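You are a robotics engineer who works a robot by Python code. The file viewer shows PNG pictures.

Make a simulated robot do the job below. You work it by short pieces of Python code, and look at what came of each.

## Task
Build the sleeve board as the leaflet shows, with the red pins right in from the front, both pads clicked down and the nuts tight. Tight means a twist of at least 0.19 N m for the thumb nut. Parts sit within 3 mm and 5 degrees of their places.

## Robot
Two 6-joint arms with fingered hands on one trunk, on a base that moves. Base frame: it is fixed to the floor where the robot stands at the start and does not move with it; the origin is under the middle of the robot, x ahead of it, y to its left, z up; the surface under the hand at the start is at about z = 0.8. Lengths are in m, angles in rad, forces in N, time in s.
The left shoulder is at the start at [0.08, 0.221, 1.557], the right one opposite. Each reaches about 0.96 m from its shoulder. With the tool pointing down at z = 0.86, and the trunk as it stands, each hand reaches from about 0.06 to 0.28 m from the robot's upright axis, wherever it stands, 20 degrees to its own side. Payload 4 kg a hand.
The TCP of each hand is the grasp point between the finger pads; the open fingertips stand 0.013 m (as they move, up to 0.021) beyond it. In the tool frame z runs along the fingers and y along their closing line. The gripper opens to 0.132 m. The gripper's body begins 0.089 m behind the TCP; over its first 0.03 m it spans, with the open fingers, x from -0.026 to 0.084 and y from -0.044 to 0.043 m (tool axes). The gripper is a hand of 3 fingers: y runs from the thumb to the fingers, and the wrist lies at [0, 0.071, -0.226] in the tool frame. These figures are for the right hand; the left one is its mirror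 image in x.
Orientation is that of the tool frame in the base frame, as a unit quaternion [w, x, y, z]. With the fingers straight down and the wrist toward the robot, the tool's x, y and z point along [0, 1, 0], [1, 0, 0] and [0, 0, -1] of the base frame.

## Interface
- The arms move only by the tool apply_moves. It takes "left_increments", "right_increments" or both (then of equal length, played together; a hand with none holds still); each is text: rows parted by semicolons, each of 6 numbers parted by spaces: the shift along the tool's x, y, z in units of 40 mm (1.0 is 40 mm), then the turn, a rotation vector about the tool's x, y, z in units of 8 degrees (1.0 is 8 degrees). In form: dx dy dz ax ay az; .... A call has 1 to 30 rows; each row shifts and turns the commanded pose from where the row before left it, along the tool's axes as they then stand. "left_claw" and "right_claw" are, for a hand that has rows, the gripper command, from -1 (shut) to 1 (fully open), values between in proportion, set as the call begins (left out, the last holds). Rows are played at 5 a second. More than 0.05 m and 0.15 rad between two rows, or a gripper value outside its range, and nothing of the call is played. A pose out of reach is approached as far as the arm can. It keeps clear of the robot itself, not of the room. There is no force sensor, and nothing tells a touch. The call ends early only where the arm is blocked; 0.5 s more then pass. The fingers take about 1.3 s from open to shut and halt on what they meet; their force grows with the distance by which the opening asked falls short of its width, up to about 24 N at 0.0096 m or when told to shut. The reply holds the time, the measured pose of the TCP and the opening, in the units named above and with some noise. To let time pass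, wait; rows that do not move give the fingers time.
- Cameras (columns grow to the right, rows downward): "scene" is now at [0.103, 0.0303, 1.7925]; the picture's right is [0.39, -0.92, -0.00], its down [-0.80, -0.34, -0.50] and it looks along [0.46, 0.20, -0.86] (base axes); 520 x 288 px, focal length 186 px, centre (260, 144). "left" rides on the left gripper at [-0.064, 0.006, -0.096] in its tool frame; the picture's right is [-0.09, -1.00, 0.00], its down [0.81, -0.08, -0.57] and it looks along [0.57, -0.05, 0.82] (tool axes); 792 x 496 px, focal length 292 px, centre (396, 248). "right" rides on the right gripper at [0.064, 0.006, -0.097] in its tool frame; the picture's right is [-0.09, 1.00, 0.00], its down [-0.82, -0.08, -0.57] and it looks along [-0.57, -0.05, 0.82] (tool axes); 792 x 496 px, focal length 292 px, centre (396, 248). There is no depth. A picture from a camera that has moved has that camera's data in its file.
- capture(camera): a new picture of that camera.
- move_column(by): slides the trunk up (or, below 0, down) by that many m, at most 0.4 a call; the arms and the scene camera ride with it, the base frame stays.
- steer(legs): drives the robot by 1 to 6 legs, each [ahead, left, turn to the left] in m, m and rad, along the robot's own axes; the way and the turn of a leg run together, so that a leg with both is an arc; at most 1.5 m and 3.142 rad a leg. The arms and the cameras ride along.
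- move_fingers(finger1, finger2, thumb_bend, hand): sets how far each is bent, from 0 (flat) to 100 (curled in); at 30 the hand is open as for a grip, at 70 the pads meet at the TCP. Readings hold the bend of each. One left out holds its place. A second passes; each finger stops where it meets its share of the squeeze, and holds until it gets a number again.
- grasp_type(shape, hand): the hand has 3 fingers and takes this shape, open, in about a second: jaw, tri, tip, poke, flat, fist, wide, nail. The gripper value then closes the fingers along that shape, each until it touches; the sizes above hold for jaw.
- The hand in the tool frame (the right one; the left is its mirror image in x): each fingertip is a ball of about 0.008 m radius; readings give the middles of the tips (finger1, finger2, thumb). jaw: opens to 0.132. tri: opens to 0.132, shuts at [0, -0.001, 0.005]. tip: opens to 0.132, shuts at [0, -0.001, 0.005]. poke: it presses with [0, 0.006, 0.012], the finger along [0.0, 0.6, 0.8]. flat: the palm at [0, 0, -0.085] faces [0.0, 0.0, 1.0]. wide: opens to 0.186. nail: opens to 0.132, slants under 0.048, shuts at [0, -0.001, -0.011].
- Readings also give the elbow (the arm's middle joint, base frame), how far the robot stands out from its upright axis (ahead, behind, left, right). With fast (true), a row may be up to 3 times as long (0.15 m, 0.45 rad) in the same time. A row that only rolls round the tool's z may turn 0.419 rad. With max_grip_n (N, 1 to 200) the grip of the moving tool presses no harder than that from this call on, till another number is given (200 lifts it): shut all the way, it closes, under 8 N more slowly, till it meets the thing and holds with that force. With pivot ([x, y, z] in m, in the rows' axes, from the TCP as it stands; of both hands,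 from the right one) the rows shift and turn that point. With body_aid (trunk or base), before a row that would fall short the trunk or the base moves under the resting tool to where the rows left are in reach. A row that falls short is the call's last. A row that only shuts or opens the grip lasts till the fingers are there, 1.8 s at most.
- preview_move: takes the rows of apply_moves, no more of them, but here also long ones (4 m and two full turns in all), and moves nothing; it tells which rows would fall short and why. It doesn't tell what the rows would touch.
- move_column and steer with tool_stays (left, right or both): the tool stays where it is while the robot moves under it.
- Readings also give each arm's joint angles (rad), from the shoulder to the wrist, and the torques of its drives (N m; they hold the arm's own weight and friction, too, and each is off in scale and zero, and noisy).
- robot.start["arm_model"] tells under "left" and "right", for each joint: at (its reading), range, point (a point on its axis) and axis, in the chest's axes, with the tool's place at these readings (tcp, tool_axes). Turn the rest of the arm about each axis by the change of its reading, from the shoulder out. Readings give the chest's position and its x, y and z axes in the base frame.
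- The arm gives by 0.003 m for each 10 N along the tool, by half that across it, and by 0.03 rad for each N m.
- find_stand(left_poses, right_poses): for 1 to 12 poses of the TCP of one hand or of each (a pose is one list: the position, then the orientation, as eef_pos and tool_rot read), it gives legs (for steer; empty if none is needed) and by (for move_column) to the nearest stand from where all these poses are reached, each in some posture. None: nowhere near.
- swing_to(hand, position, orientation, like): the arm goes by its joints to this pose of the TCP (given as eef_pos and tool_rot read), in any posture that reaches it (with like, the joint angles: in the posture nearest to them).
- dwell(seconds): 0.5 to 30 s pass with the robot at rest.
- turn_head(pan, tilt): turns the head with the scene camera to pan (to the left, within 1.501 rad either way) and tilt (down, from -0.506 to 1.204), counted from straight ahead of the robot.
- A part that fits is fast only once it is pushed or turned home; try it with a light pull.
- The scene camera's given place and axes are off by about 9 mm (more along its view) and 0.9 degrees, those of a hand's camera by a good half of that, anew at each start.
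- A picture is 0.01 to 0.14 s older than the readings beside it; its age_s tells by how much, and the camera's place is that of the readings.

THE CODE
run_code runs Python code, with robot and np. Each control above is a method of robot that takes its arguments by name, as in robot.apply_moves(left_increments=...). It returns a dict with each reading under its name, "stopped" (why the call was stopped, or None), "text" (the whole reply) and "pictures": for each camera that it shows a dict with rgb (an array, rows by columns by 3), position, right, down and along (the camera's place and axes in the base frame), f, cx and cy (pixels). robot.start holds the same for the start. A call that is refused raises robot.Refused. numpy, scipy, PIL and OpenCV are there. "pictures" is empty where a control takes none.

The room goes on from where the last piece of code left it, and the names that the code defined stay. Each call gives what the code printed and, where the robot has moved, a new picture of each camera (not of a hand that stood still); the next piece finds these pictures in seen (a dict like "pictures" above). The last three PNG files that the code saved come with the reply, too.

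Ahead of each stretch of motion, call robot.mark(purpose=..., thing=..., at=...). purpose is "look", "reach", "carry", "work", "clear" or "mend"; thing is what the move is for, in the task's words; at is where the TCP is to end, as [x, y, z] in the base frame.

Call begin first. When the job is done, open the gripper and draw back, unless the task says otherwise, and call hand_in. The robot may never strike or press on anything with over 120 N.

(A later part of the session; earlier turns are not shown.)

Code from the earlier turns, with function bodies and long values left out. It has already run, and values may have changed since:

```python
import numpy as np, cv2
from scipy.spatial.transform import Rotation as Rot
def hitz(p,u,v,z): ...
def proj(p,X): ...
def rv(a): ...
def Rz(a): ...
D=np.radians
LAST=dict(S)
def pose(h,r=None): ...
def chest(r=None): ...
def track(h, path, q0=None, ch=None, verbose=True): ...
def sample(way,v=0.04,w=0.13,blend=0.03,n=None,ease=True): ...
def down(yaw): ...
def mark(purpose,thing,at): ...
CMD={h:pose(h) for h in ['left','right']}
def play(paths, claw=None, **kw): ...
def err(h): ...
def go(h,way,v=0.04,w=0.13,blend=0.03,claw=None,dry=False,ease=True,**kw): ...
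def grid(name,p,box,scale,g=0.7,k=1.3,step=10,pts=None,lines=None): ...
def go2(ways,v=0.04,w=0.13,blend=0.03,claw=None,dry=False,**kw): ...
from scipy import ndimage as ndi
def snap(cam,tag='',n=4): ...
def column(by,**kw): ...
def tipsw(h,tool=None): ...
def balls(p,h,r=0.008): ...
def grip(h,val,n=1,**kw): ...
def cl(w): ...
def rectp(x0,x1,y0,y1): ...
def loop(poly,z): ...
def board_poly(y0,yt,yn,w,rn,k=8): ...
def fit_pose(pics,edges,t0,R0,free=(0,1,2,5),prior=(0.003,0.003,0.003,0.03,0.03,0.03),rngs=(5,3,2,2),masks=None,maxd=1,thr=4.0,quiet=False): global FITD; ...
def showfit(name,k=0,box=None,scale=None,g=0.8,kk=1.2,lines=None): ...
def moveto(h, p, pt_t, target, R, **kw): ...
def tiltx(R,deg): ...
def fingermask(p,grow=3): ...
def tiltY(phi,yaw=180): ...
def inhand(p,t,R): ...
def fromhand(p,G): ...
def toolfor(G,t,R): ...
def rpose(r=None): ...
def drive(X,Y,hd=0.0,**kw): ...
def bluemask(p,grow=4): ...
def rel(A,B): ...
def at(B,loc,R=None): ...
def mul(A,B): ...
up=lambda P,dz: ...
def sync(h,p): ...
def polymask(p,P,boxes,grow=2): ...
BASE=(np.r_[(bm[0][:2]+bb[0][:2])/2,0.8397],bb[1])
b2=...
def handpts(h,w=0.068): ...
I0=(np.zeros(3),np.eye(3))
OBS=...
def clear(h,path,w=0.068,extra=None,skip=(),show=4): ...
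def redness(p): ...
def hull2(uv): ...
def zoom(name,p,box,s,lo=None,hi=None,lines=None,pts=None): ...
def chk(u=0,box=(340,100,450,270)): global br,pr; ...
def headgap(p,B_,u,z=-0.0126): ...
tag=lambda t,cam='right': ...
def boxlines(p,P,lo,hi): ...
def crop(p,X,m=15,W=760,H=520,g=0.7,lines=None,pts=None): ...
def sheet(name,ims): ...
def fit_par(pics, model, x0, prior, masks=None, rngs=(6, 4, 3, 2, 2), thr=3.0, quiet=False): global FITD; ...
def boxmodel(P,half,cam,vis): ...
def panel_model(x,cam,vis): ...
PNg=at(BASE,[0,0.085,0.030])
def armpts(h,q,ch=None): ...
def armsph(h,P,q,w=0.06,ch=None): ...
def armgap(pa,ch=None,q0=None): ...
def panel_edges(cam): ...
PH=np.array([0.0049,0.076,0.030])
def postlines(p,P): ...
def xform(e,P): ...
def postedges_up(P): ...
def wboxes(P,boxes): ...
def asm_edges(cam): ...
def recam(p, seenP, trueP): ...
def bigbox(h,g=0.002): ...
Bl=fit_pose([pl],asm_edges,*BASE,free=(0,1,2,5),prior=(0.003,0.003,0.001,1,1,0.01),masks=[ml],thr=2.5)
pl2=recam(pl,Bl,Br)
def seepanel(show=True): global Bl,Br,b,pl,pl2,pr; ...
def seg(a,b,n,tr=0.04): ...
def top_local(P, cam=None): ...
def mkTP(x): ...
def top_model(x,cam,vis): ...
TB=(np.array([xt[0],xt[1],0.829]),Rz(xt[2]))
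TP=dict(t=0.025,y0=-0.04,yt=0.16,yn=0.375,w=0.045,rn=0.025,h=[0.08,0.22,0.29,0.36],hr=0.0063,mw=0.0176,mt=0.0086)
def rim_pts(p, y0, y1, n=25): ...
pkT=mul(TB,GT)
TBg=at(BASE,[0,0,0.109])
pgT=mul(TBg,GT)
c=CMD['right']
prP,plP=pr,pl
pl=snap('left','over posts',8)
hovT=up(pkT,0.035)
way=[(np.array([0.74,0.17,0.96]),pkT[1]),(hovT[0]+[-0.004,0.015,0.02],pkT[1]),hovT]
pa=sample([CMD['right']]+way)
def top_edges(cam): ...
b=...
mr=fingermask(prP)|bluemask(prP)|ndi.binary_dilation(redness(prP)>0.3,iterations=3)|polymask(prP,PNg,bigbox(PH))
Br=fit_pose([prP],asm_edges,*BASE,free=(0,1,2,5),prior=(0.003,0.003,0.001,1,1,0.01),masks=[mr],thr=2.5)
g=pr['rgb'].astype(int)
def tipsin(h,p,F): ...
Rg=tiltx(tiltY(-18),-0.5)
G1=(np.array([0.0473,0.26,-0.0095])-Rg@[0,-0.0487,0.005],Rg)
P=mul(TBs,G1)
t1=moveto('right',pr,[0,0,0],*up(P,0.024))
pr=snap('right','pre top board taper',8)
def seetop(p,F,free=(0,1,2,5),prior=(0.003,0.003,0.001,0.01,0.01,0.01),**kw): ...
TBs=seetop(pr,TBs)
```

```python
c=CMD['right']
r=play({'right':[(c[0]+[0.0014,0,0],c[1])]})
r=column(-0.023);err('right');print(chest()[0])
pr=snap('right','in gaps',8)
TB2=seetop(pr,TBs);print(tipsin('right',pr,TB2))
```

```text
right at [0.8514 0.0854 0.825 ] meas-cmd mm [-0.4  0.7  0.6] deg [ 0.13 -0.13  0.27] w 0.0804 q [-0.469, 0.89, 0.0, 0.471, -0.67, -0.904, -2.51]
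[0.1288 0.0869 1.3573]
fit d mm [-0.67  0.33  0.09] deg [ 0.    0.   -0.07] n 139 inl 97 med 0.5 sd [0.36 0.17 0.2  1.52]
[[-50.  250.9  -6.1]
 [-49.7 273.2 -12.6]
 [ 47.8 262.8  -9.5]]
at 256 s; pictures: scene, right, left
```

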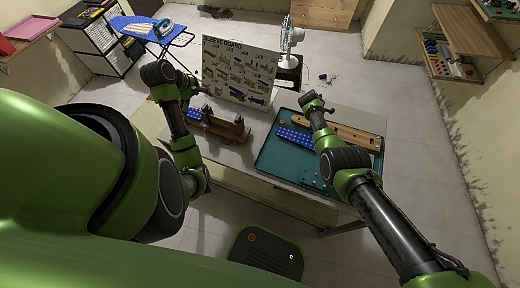

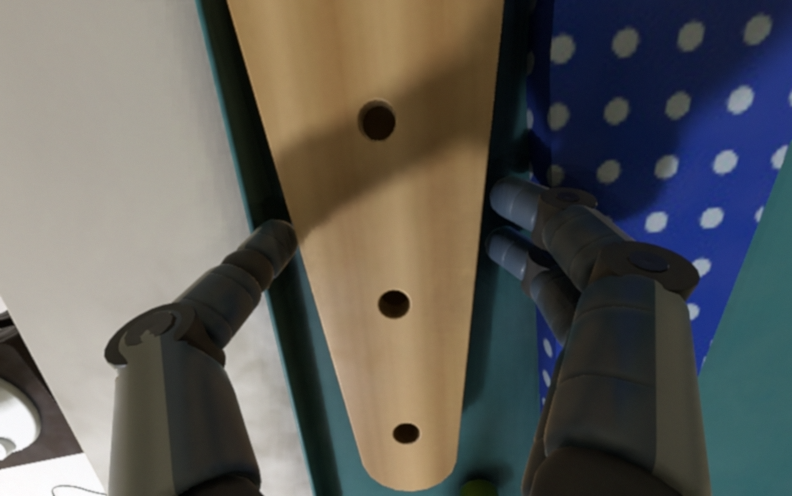

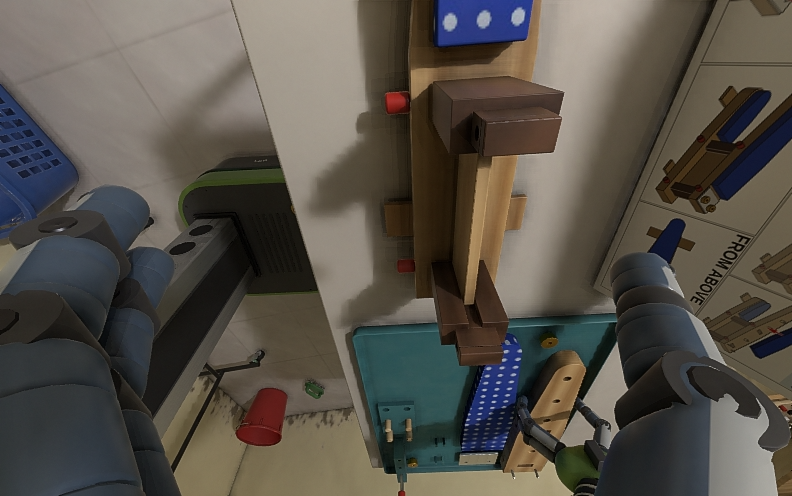

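```python
c=CMD['right']
mark('work','top board (make room for the fingers)',c[0]+[-0.022,0,0])
r=go('right',[(c[0]+[-0.022,0,-0.001],c[1])],v=0.007)
pr=snap('right','board eased',8)
piv=at(TBs,[0,0.03,0])[0];th=D(4.6);G=(piv+Rz(th)@(TBs[0]-piv),Rz(th)@TBs[1])
TB2=seetop(pr,G,prior=(0.01,0.004,0.001,1,1,0.04),rngs=(14,8,5,3,2,2));print(tipsin('right',pr,TB2));rel(TB2,TBs);showfit('a.png')
```

```text
right n 5 unreach 0 min margin 0.33 max jump 0.11 end [-0.48  0.79  0.    0.65 -0.64 -0.98 -2.55]
right at [0.8278 0.0843 0.8246] meas-cmd mm [-2.1 -0.3  1.2] deg [ 0.13 -0.13  0.27] w 0.0796 q [-0.485, 0.752, 0.0, 0.728, -0.625, -1.009, -2.583]
fit d mm [-3.21 -1.29  0.33] deg [ 0.    0.   -0.74] n 126 inl 90 med 0.38 sd [0.35 0.12 0.16 1.36]
[[-55.8 256.1  -6.6]
 [-52.5 278.4 -13.2]
 [ 43.3 259.6  -9.7]]
rel mm [-0.8 -1.1  0.3] deg [0.   0.   3.86]
at 257 s; pictures: scene, right, a.png
```

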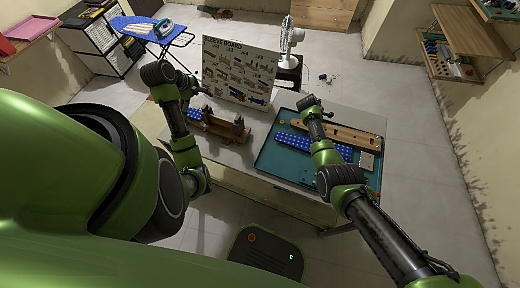

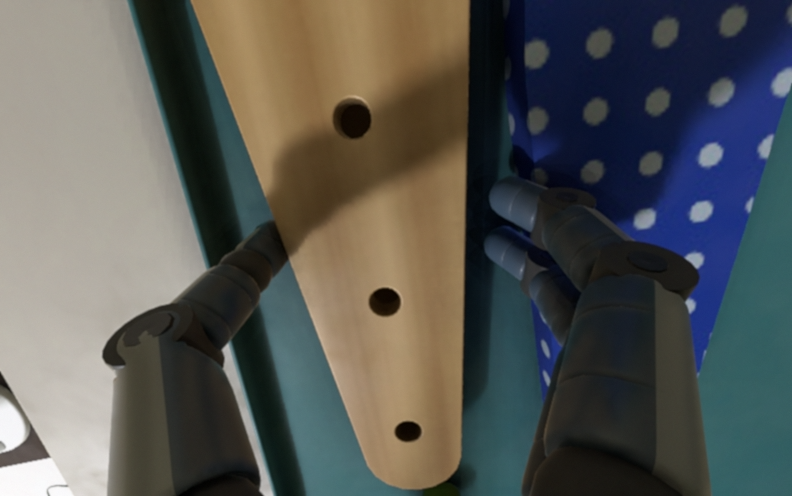

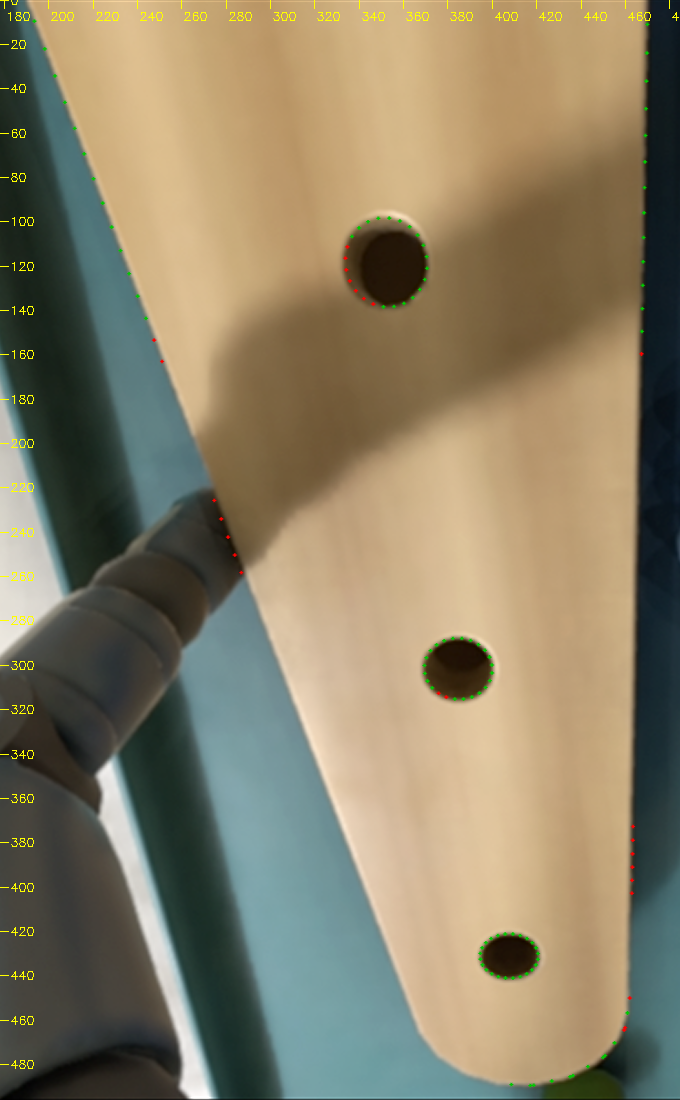

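```python
for uv in ((524,10),(526,80),(531,150)):
    X=hitz(pr,*uv,TB2[0][2]-0.005);print(((X-TB2[0])@TB2[1]*1e3).round(1))
grid('a.png',pr,(450,0,792,300),4,g=0.55)
```

```text
[-60.1 196.   -5. ]
[-60.5 216.3  -5. ]
[-61.9 239.4  -5. ]
at 257 s; pictures: a.png
```

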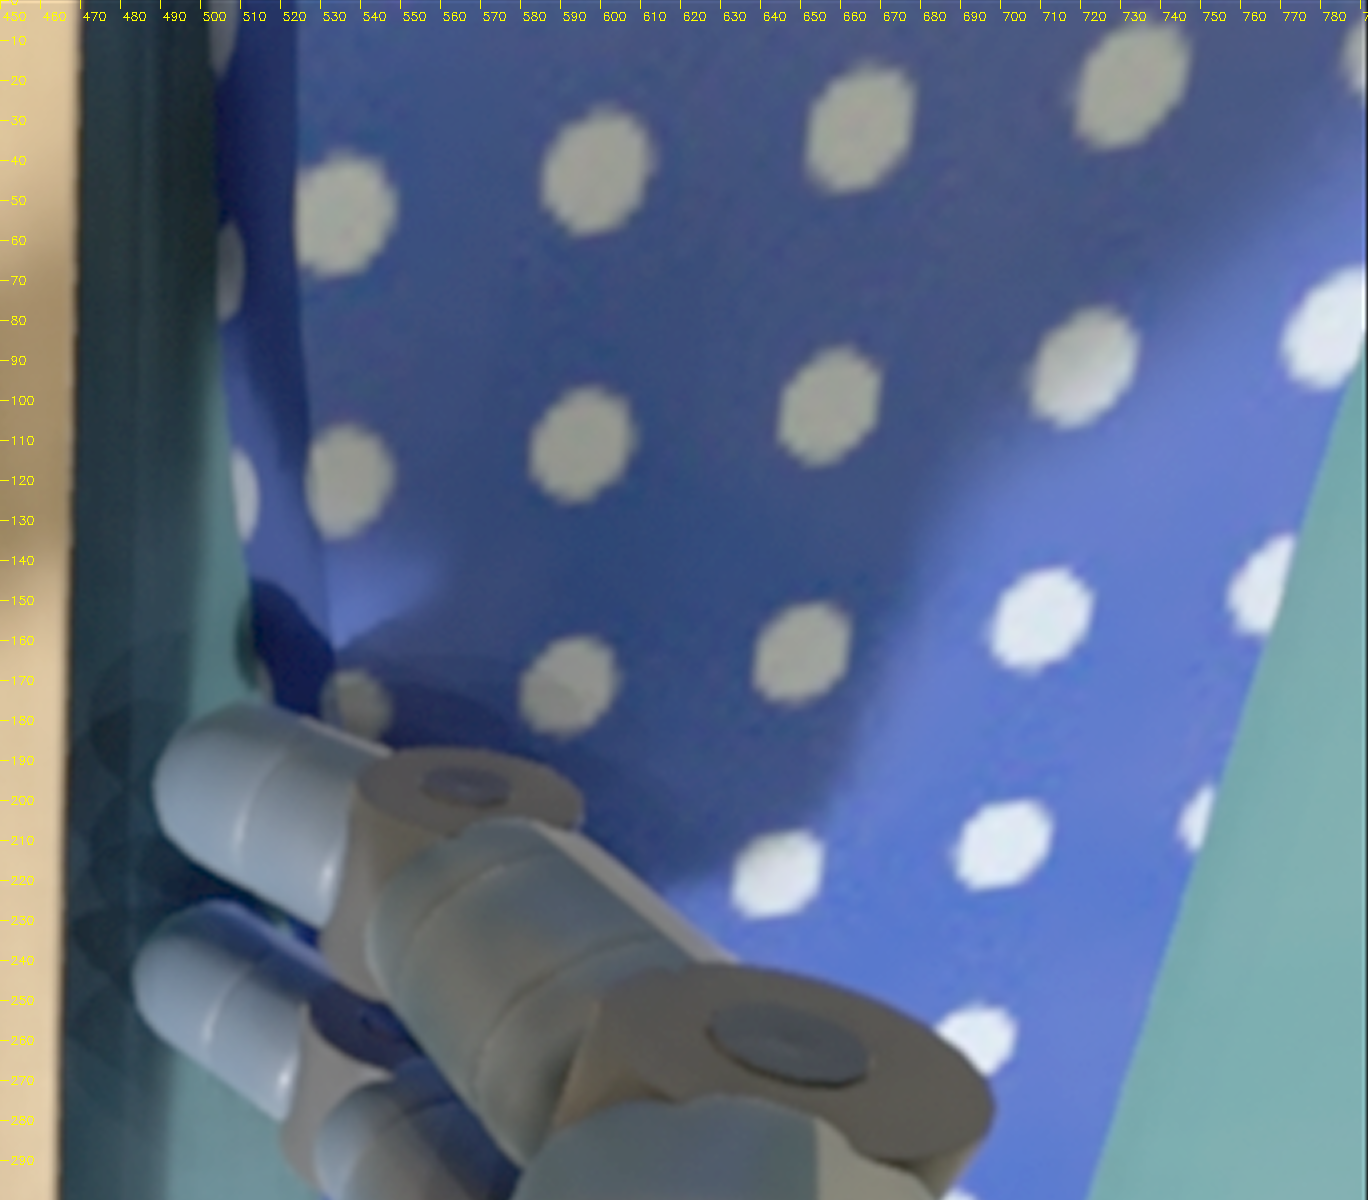

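```python
def tposes(F,w,u,z): return mul(F,(np.array([w,u,z])-Rg@[0,-0.0573,0.0053],Rg))
A_=moveto('right',pr,[0,0,0],*tposes(TB2,0.0475,0.258,-0.0105));B_=moveto('right',pr,[0,0,0],*tposes(TB2,0.0565,0.165,-0.0115));C_=moveto('right',pr,[0,0,0],*tposes(TB2,0.0565,0.154,-0.0115))
c=CMD['right'];print(A_[0]-c[0])
mark('reach','top board',C_[0])
pa=[((c[0]+A_[0])/2,c[1]@rv(Rot.from_matrix(c[1].T@A_[1]).as_rotvec()/2)),A_]+sample([A_,B_,C_],v=0.018,blend=0.005)
track('right',pa)
r=play({'right':pa},{'right':cl(0.097)});err('right')
pr=snap('right','at top board',8)
TB3=seetop(pr,TB2,prior=(0.005,0.005,0.001,1,1,0.02),rngs=(8,5,3,2,2));print(tipsin('right',pr,TB3));rel(TB3,TB2);showfit('a.png')
```

```text
[-0.0029 -0.0058  0.0006]
right n 10 unreach 0 min margin 0.12 max jump 0.05 end [-0.3   0.63  0.    0.93 -0.47 -0.96 -2.88]
right at [ 0.8425 -0.0249  0.8226] meas-cmd mm [-2.1 -0.8 -0.4] deg [-0.06  0.25 -0.31] w 0.0976 q [-0.307, 0.616, 0.0, 0.965, -0.469, -0.979, -2.885]
fit d mm [-0.92 -0.47 -0.38] deg [0.   0.   0.12] n 162 inl 148 med 0.22 sd [0.12 0.09 0.11 0.79]
[[-57.1 143.6  -7.4]
 [-57.4 166.6 -13.6]
 [ 59.1 153.9 -11. ]]
rel mm [-1.  -0.4 -0.4] deg [0.   0.   0.12]
at 261 s; pictures: scene, right, a.png
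```

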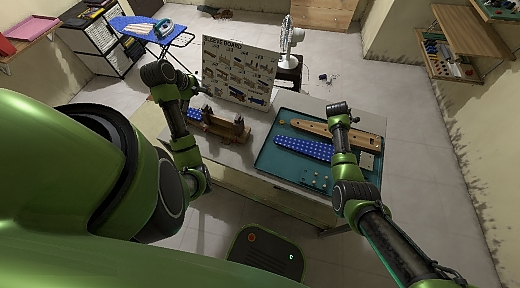

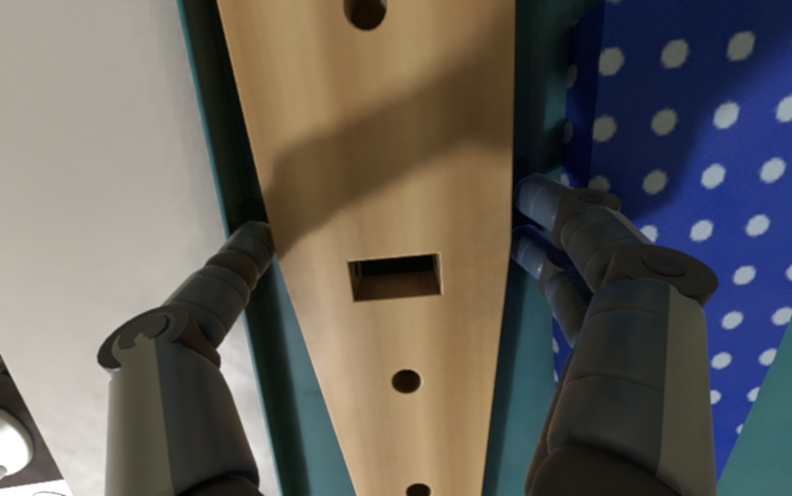

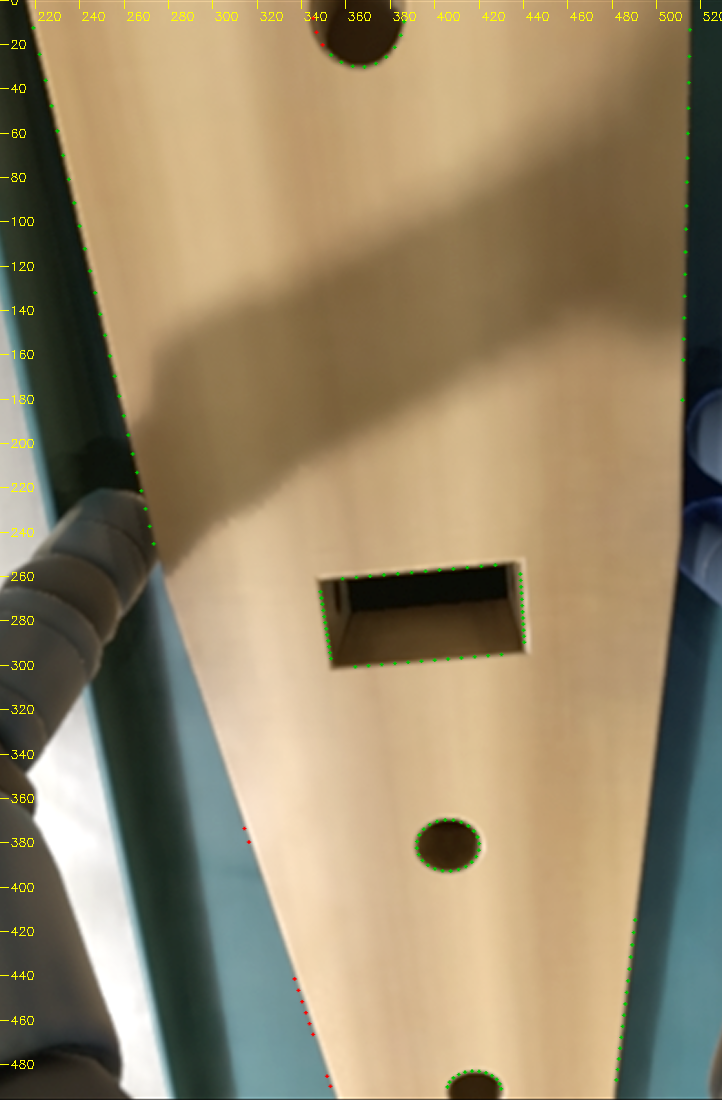

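```python
c=CMD['right']
r=play({'right':[(c[0]+[0,-0.001,-0.0012],c[1])]})
r=grip('right',-1,max_grip_n=24)
pr0=snap('right','top board gripped',8)
TB4=seetop(pr0,TB3,prior=(0.005,0.005,0.001,1,1,0.02));print(tipsin('right',pr0,TB4));G0=inhand(pr0,*TB4)
mark('carry','top board',pgT[0])
c=CMD['right']
r=go('right',[(c[0]+[0,0.001,0.022],c[1])],v=0.008)
pr=snap('right','top board lifted',8)
b=seetop(pr,fromhand(pr,G0),free=(0,1,2,3,4,5),prior=(0.003,0.003,0.003,0.05,0.03,0.02),rngs=(8,5,3,2,2));print(tipsin('right',pr,b));rel(inhand(pr,*b),G0);rel(b,TB4)
```

```text
right w 0.0817 [[0.0116, 0.0504, 0.005], [-0.0121, 0.05, 0.0054], [-0.0004, -0.0497, 0.0038]] [44.0, 45.0, 46.0] t 262.4
fit d mm [ 0.96  1.08 -1.69] deg [0.   0.   0.14] n 160 inl 143 med 0.24 sd [0.13 0.09 0.11 0.83]
[[-50.3 143.2  -8.5]
 [-49.7 165.6 -16.2]
 [ 49.9 153.4 -12.5]]
right n 4 unreach 0 min margin 0.09 max jump 0.03 end [-0.31  0.63  0.    1.   -0.45 -1.02 -2.92]
right at [ 0.8438 -0.0252  0.8424] meas-cmd mm [-0.7 -1.2 -1.4] deg [ 0.1   0.24 -0.31] w 0.0817 q [-0.305, 0.613, 0.0, 1.035, -0.45, -1.037, -2.92]
fit d mm [0.3  0.27 2.14] deg [-0.97  0.58  0.08] n 168 inl 155 med 0.31 sd [0.22 0.12 0.31 2.18 6.99 1.07]
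[[-50.3 143.2  -8.9]
 [-49.6 165.7 -16.2]
 [ 50.  153.3 -11.6]]
rel mm [0.3 0.2 2.1] deg [-0.92  0.67  0.09]
rel mm [ 1.  -0.3 25.1] deg [-1.07  0.6   0.04]
at 264 s; pictures: scene, right
```

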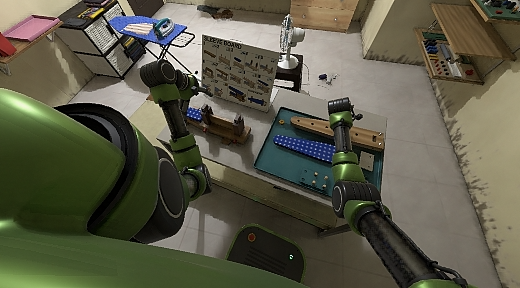

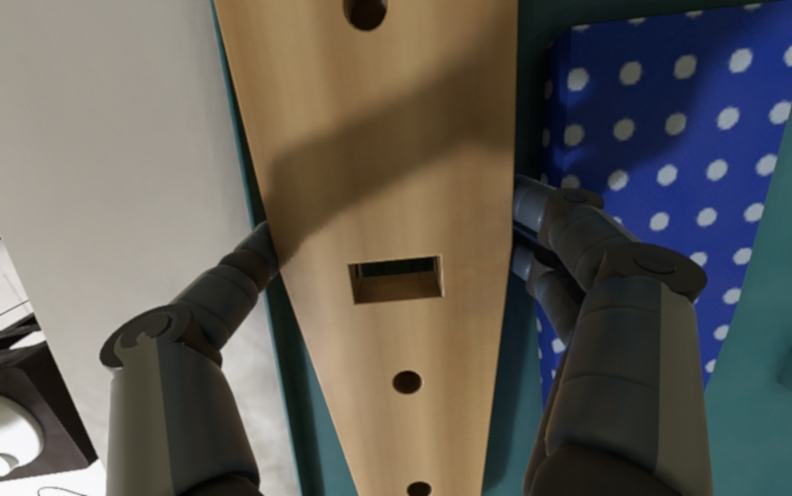

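```python
GinT=inhand(pr,*b)
dY=0.42-rpose()[0][1]
hov=toolfor(GinT,*up(TBg,0.055))
gR=(hov[0]+[0,-dY-0.06,0],hov[1]);c=CMD['right'];print(gR[0],dY)
mid=lambda A,B,t:A@rv(Rot.from_matrix(A.T@B).as_rotvec()*t)
wayR=[(c[0]+[-0.015,0.012,0.025],mid(c[1],gR[1],0.4)),(np.array([0.72,0.055,0.965]),gR[1]),(np.array([0.665,0.12,0.995]),gR[1]),gR]
wayL=[(np.array([0.515,0.84-dY,1.025]),down(183))]
pa=go2({'right':wayR,'left':wayL},dry=True,v=0.03)
pol=np.array(board_poly(-0.04,0.16,0.375,0.045,0.025));ring=np.vstack([np.linspace(a,b_,5) for a,b_ in zip(pol,np.roll(pol,-1,0))])
tbx=np.array([np.r_[GinT[0]+GinT[1]@[x,y,z],0.001] for x,y in ring for z in (-0.025,0)])
OBS.pop('topb',None);OBS['bpad']=(I0,(0.66,-0.11,0.8),(0.79,0.275,0.824))
clear('right',pa['right'],w=0.082,extra=tbx,show=6);clear('left',pa['left'],w=0.16);armgap(pa)
pd=[(gR[0]+[0,y,0],gR[1]) for y in np.linspace(0,dY+0.06,12)];clear('right',pd,w=0.082,extra=tbx)
W_=gR[0]+tbx[:,:3]@gR[1].T;H=handpts('left',0.16);Lp=wayL[0][0]+[0,-0.06,0]+H[:,:3]@wayL[0][1].T;print('left-board',(np.linalg.norm(W_[:,None]-Lp[None],axis=2)-H[:,3]).min())
```

```text
[0.6555 0.1848 0.996 ] 0.33456634290993037
right n 14 unreach 0 min margin 0.09 max jump 0.11 end [-0.79  0.57  0.    1.57 -0.67 -1.71 -2.7 ]
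left n 14 unreach 0 min margin 0.09 max jump 0.03 end [ 0.69  0.13  0.    2.42  0.42 -1.91  2.78]
clear [('tray', 8, 0.0, 80), ('bpad', 9, 0.0, 130), ('ten0', 29, 12.0, 80), ('table', 30, 0.0, 80), ('post0', 54, 11.5, 90), ('leaflet', 89, 3.5, 71)]
clear [('ten1', 48, 0.0, 10), ('post1', 68, 0.0, 10), ('ten0', 102, 11.5, 10), ('post0', 114, 11.5, 10)]
arm gap mm [313 313 312 311 310 299 286 271 255 238 219 196 174 164]
clear [('ten0', 29, 0.0, 66), ('ten1', 29, 4.5, 76), ('post0', 54, 0.0, 58), ('post1', 54, 4.5, 68)]
left-board 0.03634143301559371
at 264 s; pictures: none, as the robot has not moved
```

```python
r=go2({'right':wayR,'left':wayL},v=0.03)
pr=snap('right','top board up',8)
b=seetop(pr,fromhand(pr,GinT),free=(0,1,2,3,4,5),prior=(0.003,0.003,0.003,0.05,0.03,0.02),rngs=(8,5,3,2,2));print(tipsin('right',pr,b));rel(inhand(pr,*b),GinT);rel(b,TBg)
pit=np.degrees(np.arcsin(b[1][2,1]));assert abs(pit)<2.5,pit
r=drive(0.125,0.42,0.0)
pr=snap('right','top board near',8);pl=snap('left','top board near',8);sync('right',pr);sync('left',pl)
b=seetop(pr,fromhand(pr,GinT),free=(0,1,2,3,4,5),prior=(0.003,0.003,0.003,0.05,0.03,0.02),rngs=(8,5,3,2,2));print(tipsin('right',pr,b));rel(inhand(pr,*b),GinT);rel(b,TBg)
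```

```text
right n 14 unreach 0 min margin 0.09 max jump 0.11 end [-0.79  0.57  0.    1.57 -0.67 -1.71 -2.7 ]
left n 14 unreach 0 min margin 0.09 max jump 0.03 end [ 0.69  0.13  0.    2.42  0.42 -1.91  2.78]
right at [0.655  0.1835 0.9952] meas-cmd mm [-0.5 -1.4 -0.8] deg [-0.14 -0.11 -0.13] w 0.0816 q [-0.798, 0.56, 0.0, 1.58, -0.675, -1.724, -2.702]
left at [0.5142 0.5042 1.0257] meas-cmd mm [-0.8 -1.2  0.7] deg [ 0.05 -0.25 -0.03] w 0.1569 q [0.695, 0.117, 0.0, 2.431, 0.422, -1.918, 2.779]
fit d mm [0.47 0.26 0.75] deg [-0.57  0.3   0.12] n 208 inl 171 med 0.25 sd [0.19 0.15 0.31 1.77 6.22 0.83]
[[-50.4 143.1  -8.5]
 [-49.6 165.7 -15.6]
 [ 49.9 153.1 -10.6]]
rel mm [0.5 0.3 0.8] deg [-0.56  0.3   0.12]
rel mm [  -4.7 -395.8   55.5] deg [-0.66  0.14 -0.05]
robot [0.1237 0.4194] -0.29 None
left at [0.5147 0.8369 1.025 ] meas-cmd mm [ 1.4 -2.5  0. ] deg [ 0.05 -0.25 -0.19] w 0.1569 q [0.693, 0.119, 0.0, 2.431, 0.422, -1.918, 2.779]
right at [0.6545 0.5154 0.9954] meas-cmd mm [ 0.8 -3.4 -0.6] deg [ 0.11 -0.08 -0.22] w 0.0816 q [-0.798, 0.559, 0.0, 1.583, -0.675, -1.726, -2.702]
fit d mm [0.33 0.07 0.58] deg [-0.47  0.33  0.09] n 215 inl 169 med 0.33 sd [0.2  0.14 0.36 2.23 6.44 0.93]
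[[-50.4 143.3  -8.6]
 [-49.5 165.8 -15.8]
 [ 49.9 153.3 -10.6]]
rel mm [0.3 0.1 0.6] deg [-0.47  0.33  0.09]
rel mm [ -1.9 -63.9  55.2] deg [-0.44  0.17 -0.04]
at 270 s; pictures: scene, right, left
```

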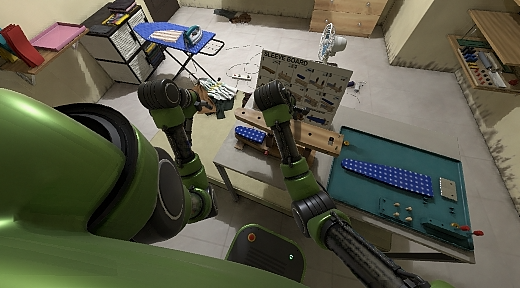

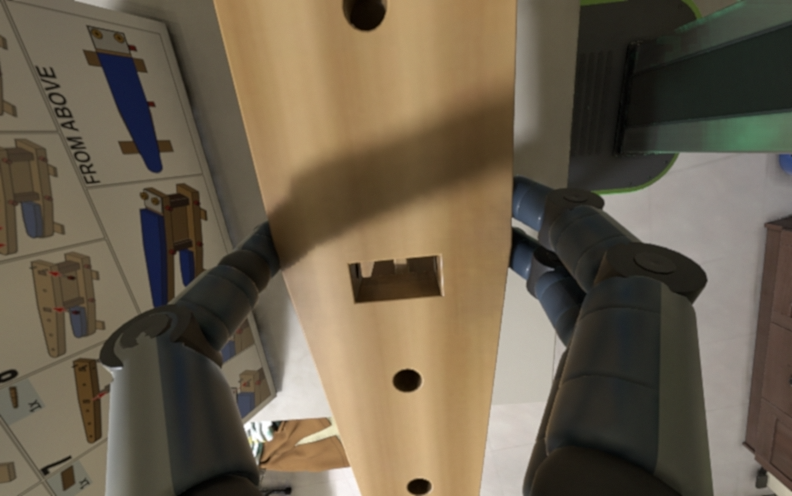

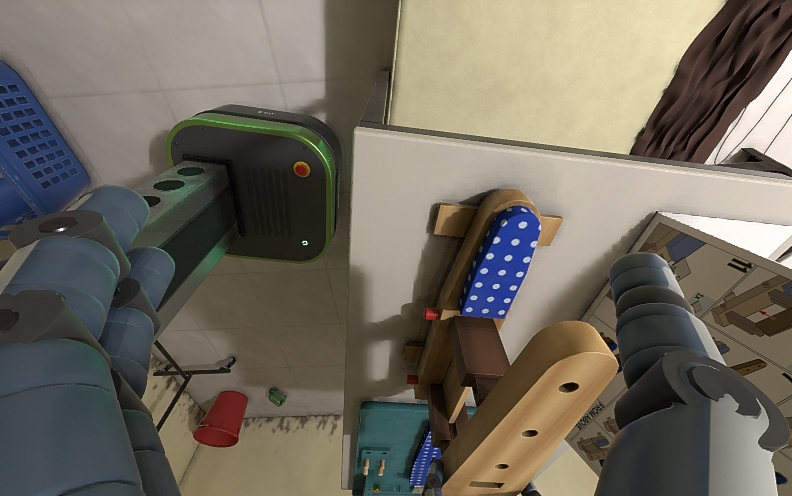

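```python
GinT=inhand(pr,*b)
tgt=toolfor(GinT,*up(TBg,0.029))
wayR=[(tgt[0]+[0,-0.008,0.014],tgt[1]),tgt];wayL=[(np.array([0.515,0.825,1.015]),tiltY(-13,183))]
r=go2({'right':wayR,'left':wayL},v=0.018,blend=0.01)
def boardmask(p,F,g=2):
    pol=np.array(board_poly(-0.04,0.16,0.375,0.045,0.025));W=F[0]+np.vstack([np.c_[pol,np.full(len(pol),z)] for z in (0,-0.025)])@F[1].T
    W=W[(W-p['position'])@p['along']>0.01]
    m=np.zeros((496,792),np.uint8);cv2.fillConvexPoly(m,cv2.convexHull(proj(p,W).round().astype(np.int32)),1);return ndi.binary_dilation(m>0,iterations=g)
def handmask(p,h,w,P=None,g=0.003):
    P=P or pose(h);H=handpts(h,w);X=P[0]+H[:,:3]@P[1].T;m=np.zeros((496,792),np.uint8)
    for x,r_ in zip(X,H[:,3]):
        z=(x-p['position'])@p['along']
        if z>0.03: cv2.circle(m,tuple(proj(p,x).round().astype(int).tolist()),int(p['f']*(r_+g)*np.linalg.norm(x-p['position'])/z**2),1,-1)
    return m>0
def seeboard():
    global pr,pl,pl2,b,b2,Bl
    pr=snap('right','top board',8);pl=snap('left','top board',8)
    b=seetop(pr,fromhand(pr,GinT),free=(0,1,2,3,4,5),prior=(0.002,0.002,0.002,0.03,0.02,0.01),rngs=(5,3,2,2),quiet=True);print('in hand',end=' ');rel(inhand(pr,*b),GinT)
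    hm=handmask(pl,'right',0.082,pr['tool'])|fingermask(pl,5)
    ml=hm|bluemask(pl)|boardmask(pl,b,3)|ndi.binary_dilation(redness(pl)>0.3,iterations=3)|polymask(pl,PNg,bigbox(PH,0))
    Bl=fit_pose([pl],asm_edges,*BASE,free=(0,1,2,5),prior=(0.003,0.003,0.001,1,1,0.01),masks=[ml],thr=2.5);print('Bl',end=' ');rel(Bl,BASE)
    global FA;FA=FITD[0]
    pl2=recam(pl,Bl,BASE)
    b2=fit_pose([pl2],top_edges,*b,free=(0,1,2,3,5),prior=(0.002,0.002,0.001,0.004,0.004,0.005),masks=[hm],thr=2.5,rngs=(4,3,2,2))
    for nm,F in (('kin ',b),('left',b2)):
        print(nm,[((at(F,[0,u,-0.025])[0]-at(BASE,[0,u,0.109])[0])@BASE[1]*1e3).round(1).tolist() for u in (0,0.17)],np.degrees(Rot.from_matrix(BASE[1].T@F[1]).as_rotvec()).round(2))
    FITD[0]=(pl2,np.vstack([FITD[0][1],BASE[0]+(FA[1]-Bl[0])@Bl[1]@BASE[1].T]),np.vstack([FITD[0][2],FA[2]]));showfit('b.png',g=0.6)
    ten=[proj(pr,at(BASE,[0,0.17,0.109])[0]+np.array(loop(rectp(-0.0168,0.0168,-0.0078,0.0078),0))@BASE[1].T),proj(pr,at(b,[0,0.17,-0.025])[0]+np.array(loop(rectp(-0.0176,0.0176,-0.0086,0.0086),0))@b[1].T)]
    zoom('a.png',pr,(340,235,450,310),12,lines=ten)
seeboard()
```

```text
right n 6 unreach 0 min margin 0.30 max jump 0.06 end [-0.87  0.66  0.    1.33 -0.69 -1.63 -2.55]
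left n 6 unreach 0 min margin 0.08 max jump 0.05 end [ 0.78  0.14  0.    2.33  0.63 -1.93  2.9 ]
right at [0.655  0.5793 0.9697] meas-cmd mm [-0.4 -0.1 -1. ] deg [-0.07  0.04 -0.11] w 0.0816 q [-0.871, 0.651, 0.0, 1.342, -0.689, -1.646, -2.548]
left at [0.5156 0.8244 1.0153] meas-cmd mm [ 0.6 -0.6  0.3] deg [-0.23  0.08 -0.17] w 0.1569 q [0.789, 0.138, 0.0, 2.339, 0.646, -1.943, 2.899]
in hand rel mm [ 0.3  0.  -0.1] deg [-0.05  0.17  0.08]
fit d mm [ 0.45 -1.67 -1.72] deg [ 0.    0.   -0.28] n 412 inl 316 med 0.35 sd [0.32 0.53 0.55 1.41]
Bl rel mm [ 0.4 -1.7 -1.7] deg [ 0.    0.   -0.28]
fit d mm [-0.79  1.21  2.33] deg [-0.01  0.    0.04] n 360 inl 328 med 0.28 sd [0.59 0.38 0.33 1.61 2.23]
kin  [[-0.6, -0.3, 2.8], [-0.6, -0.3, 2.6]] [-0.07  0.29 -0.02]
left [[-1.4, 0.9, 5.1], [-1.5, 0.9, 4.9]] [-0.08  0.29  0.02]
at 272 s; pictures: scene, right, left, b.png, a.png
```

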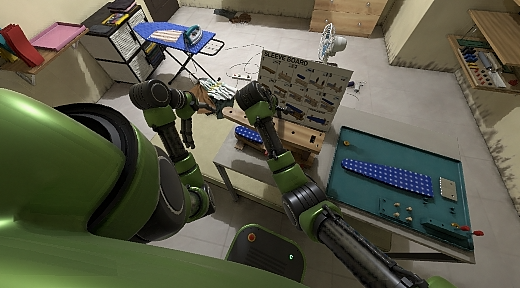

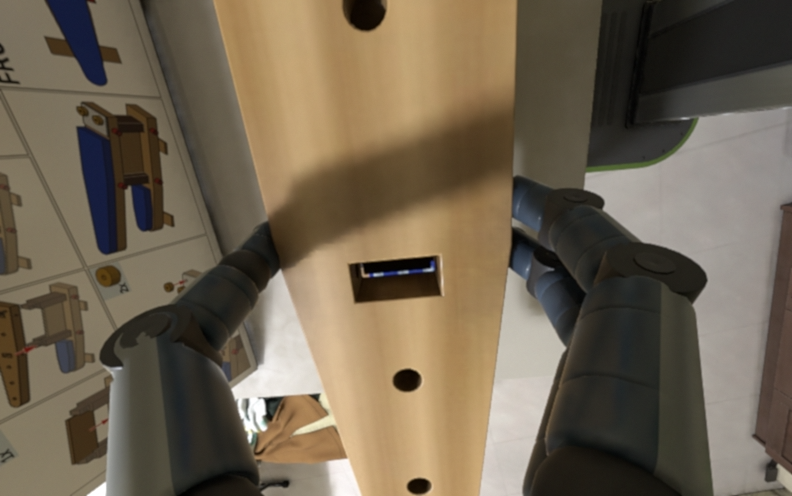

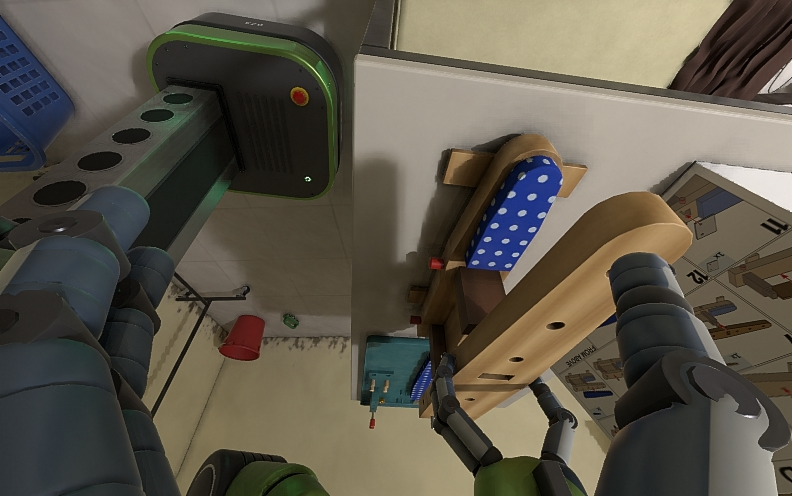

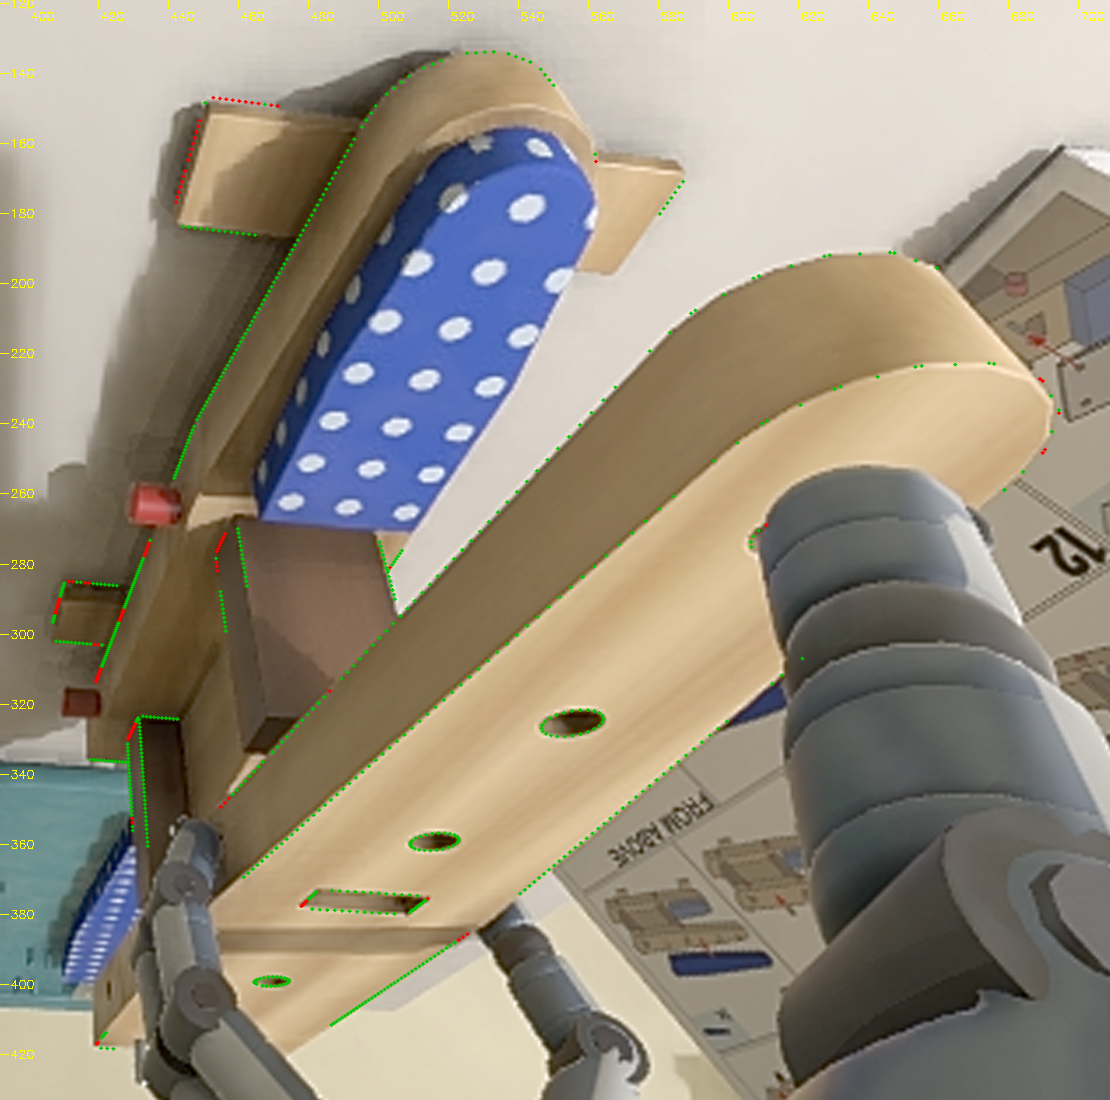

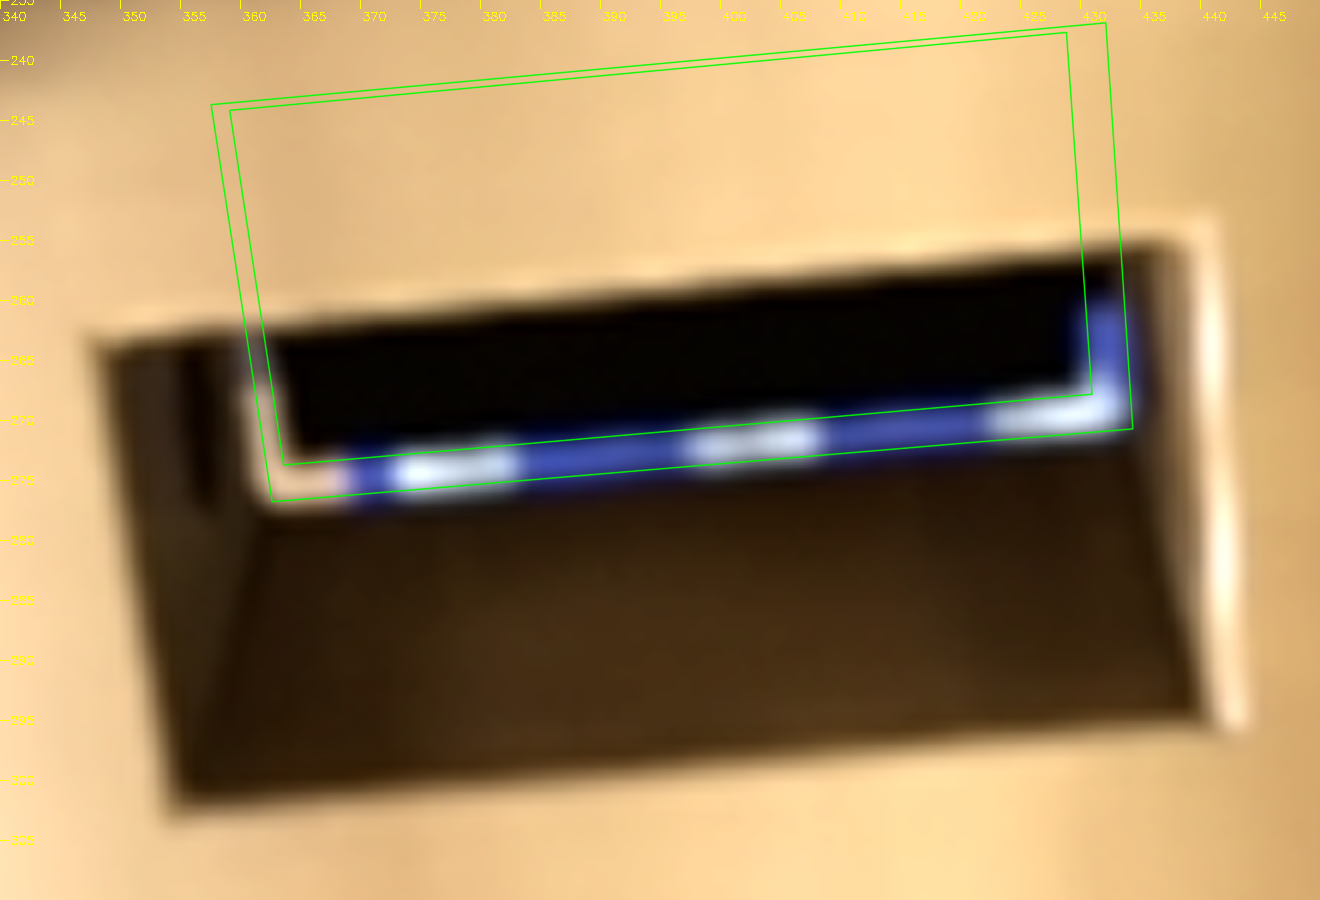

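```python
seeboard();err('right');err('left');print(CMD['right'][0])
```

```text
in hand rel mm [ 0.3  0.  -0.1] deg [-0.05  0.17  0.08]
fit d mm [ 0.44 -1.65 -1.72] deg [ 0.    0.   -0.29] n 411 inl 319 med 0.35 sd [0.31 0.52 0.55 1.41]
Bl rel mm [ 0.4 -1.7 -1.7] deg [ 0.    0.   -0.29]
fit d mm [-0.8   1.2   2.33] deg [-0.01  0.    0.05] n 360 inl 329 med 0.28 sd [0.59 0.38 0.33 1.6  2.22]
kin  [[-0.6, -0.3, 2.8], [-0.6, -0.3, 2.6]] [-0.07  0.29 -0.02]
left [[-1.4, 0.9, 5.1], [-1.5, 0.9, 4.9]] [-0.08  0.29  0.03]
right at [0.655  0.5793 0.9697] meas-cmd mm [-0.4 -0.1 -1. ] deg [-0.07  0.04 -0.11] w 0.0816 q [-0.871, 0.651, 0.0, 1.342, -0.689, -1.646, -2.548]
left at [0.5156 0.8244 1.0153] meas-cmd mm [ 0.6 -0.6  0.3] deg [-0.23  0.08 -0.17] w 0.1569 q [0.789, 0.138, 0.0, 2.339, 0.646, -1.943, 2.899]
[0.6555 0.5794 0.9707]
at 272 s; pictures: b.png, a.png
```

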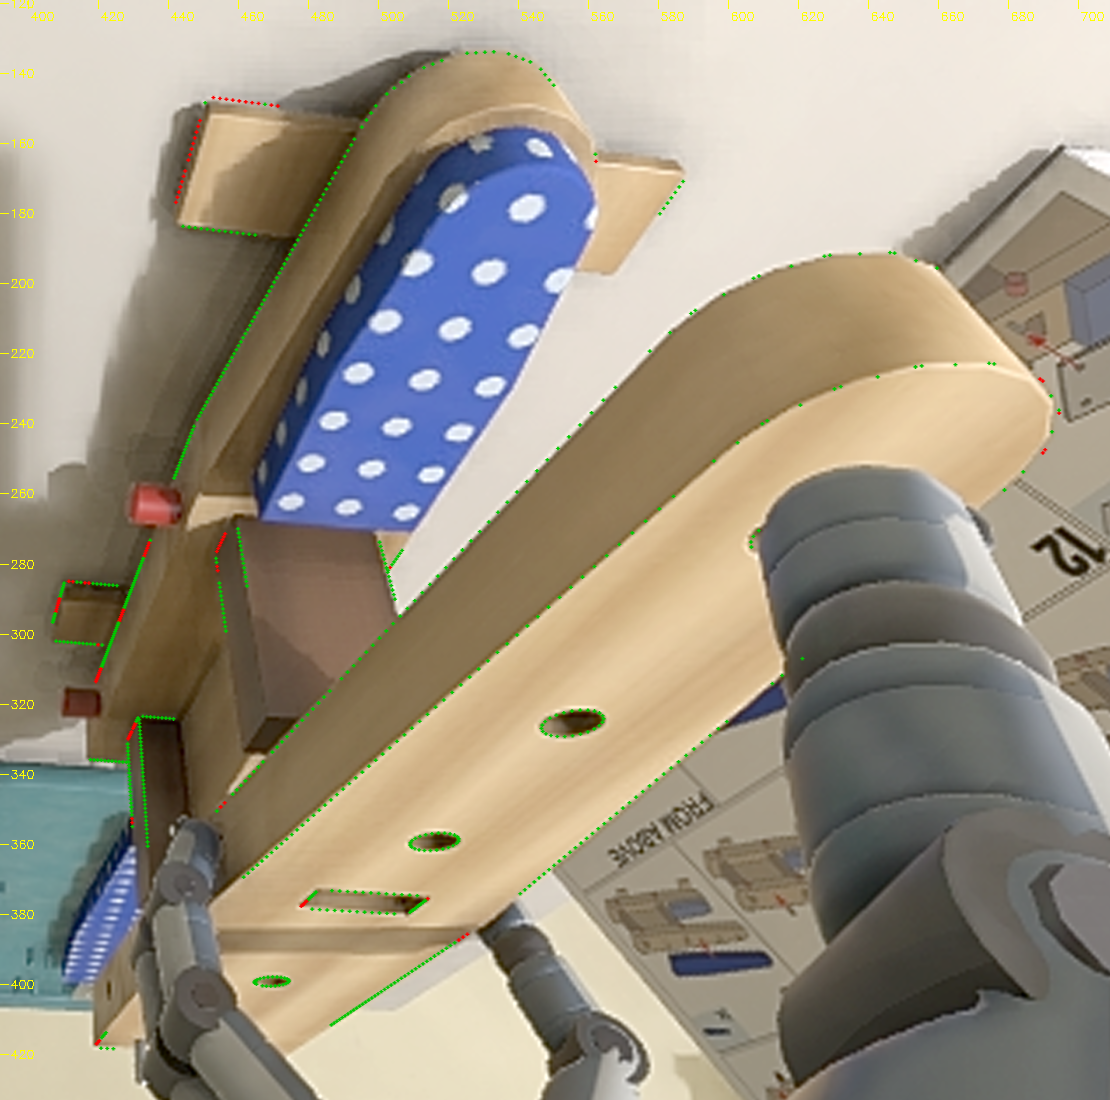

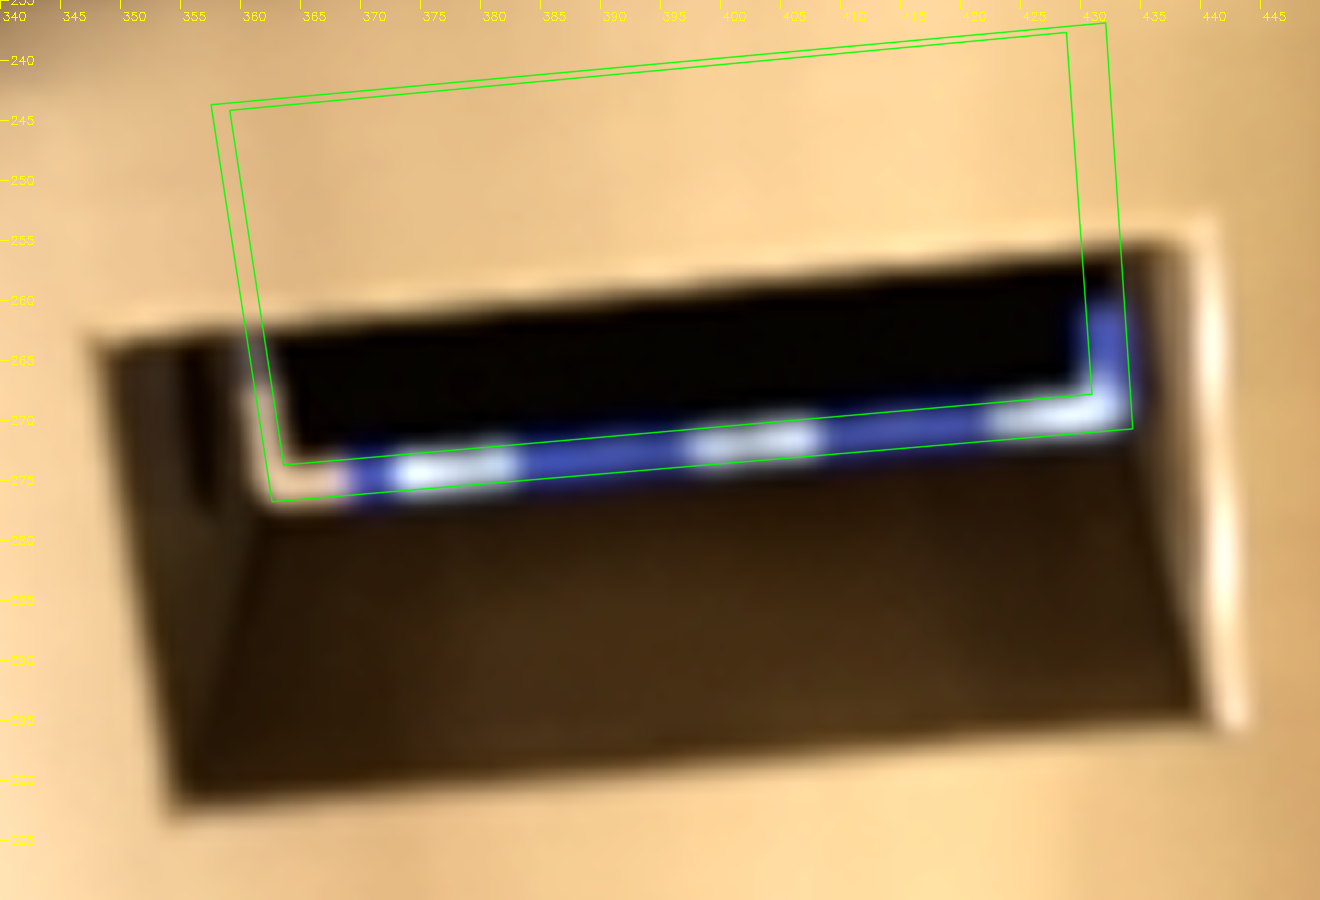

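```python
P=CMD['right'];P1=(P[0]+[0.0005,0.0003,-0.002],P[1]);P2=(P[0]+[0.0005,0.0003,-0.011],P[1])
mark('carry','top board',[P2[0][0],P2[0][1],0.942])
go('right',[P1,P2],v=0.005,blend=0.002)
seeboard()
```

```text
right n 4 unreach 0 min margin 0.38 max jump 0.02 end [-0.87  0.65  0.    1.31 -0.69 -1.61 -2.53]
right at [0.6555 0.5808 0.9584] meas-cmd mm [-0.4  1.1 -1.3] deg [-0.07  0.04 -0.11] w 0.0816 q [-0.871, 0.642, 0.0, 1.323, -0.688, -1.625, -2.531]
in hand rel mm [0.3 0.1 0.7] deg [-0.32  0.04  0.09]
fit d mm [ 0.62 -1.4  -1.52] deg [ 0.    0.   -0.26] n 379 inl 298 med 0.35 sd [0.33 0.5  0.55 1.46]
Bl rel mm [ 0.6 -1.4 -1.5] deg [ 0.    0.   -0.26]
fit d mm [-0.81  0.1   1.91] deg [-0.07  0.   -0.02] n 355 inl 325 med 0.23 sd [0.67 0.37 0.46 1.99 2.48]
kin  [[-0.0, 0.9, -7.6], [-0.2, 0.9, -8.5]] [-0.3   0.15  0.04]
left [[-0.9, 1.0, -5.7], [-0.9, 1.0, -6.8]] [-0.37  0.15  0.02]
at 273 s; pictures: scene, right, b.png, a.png
```

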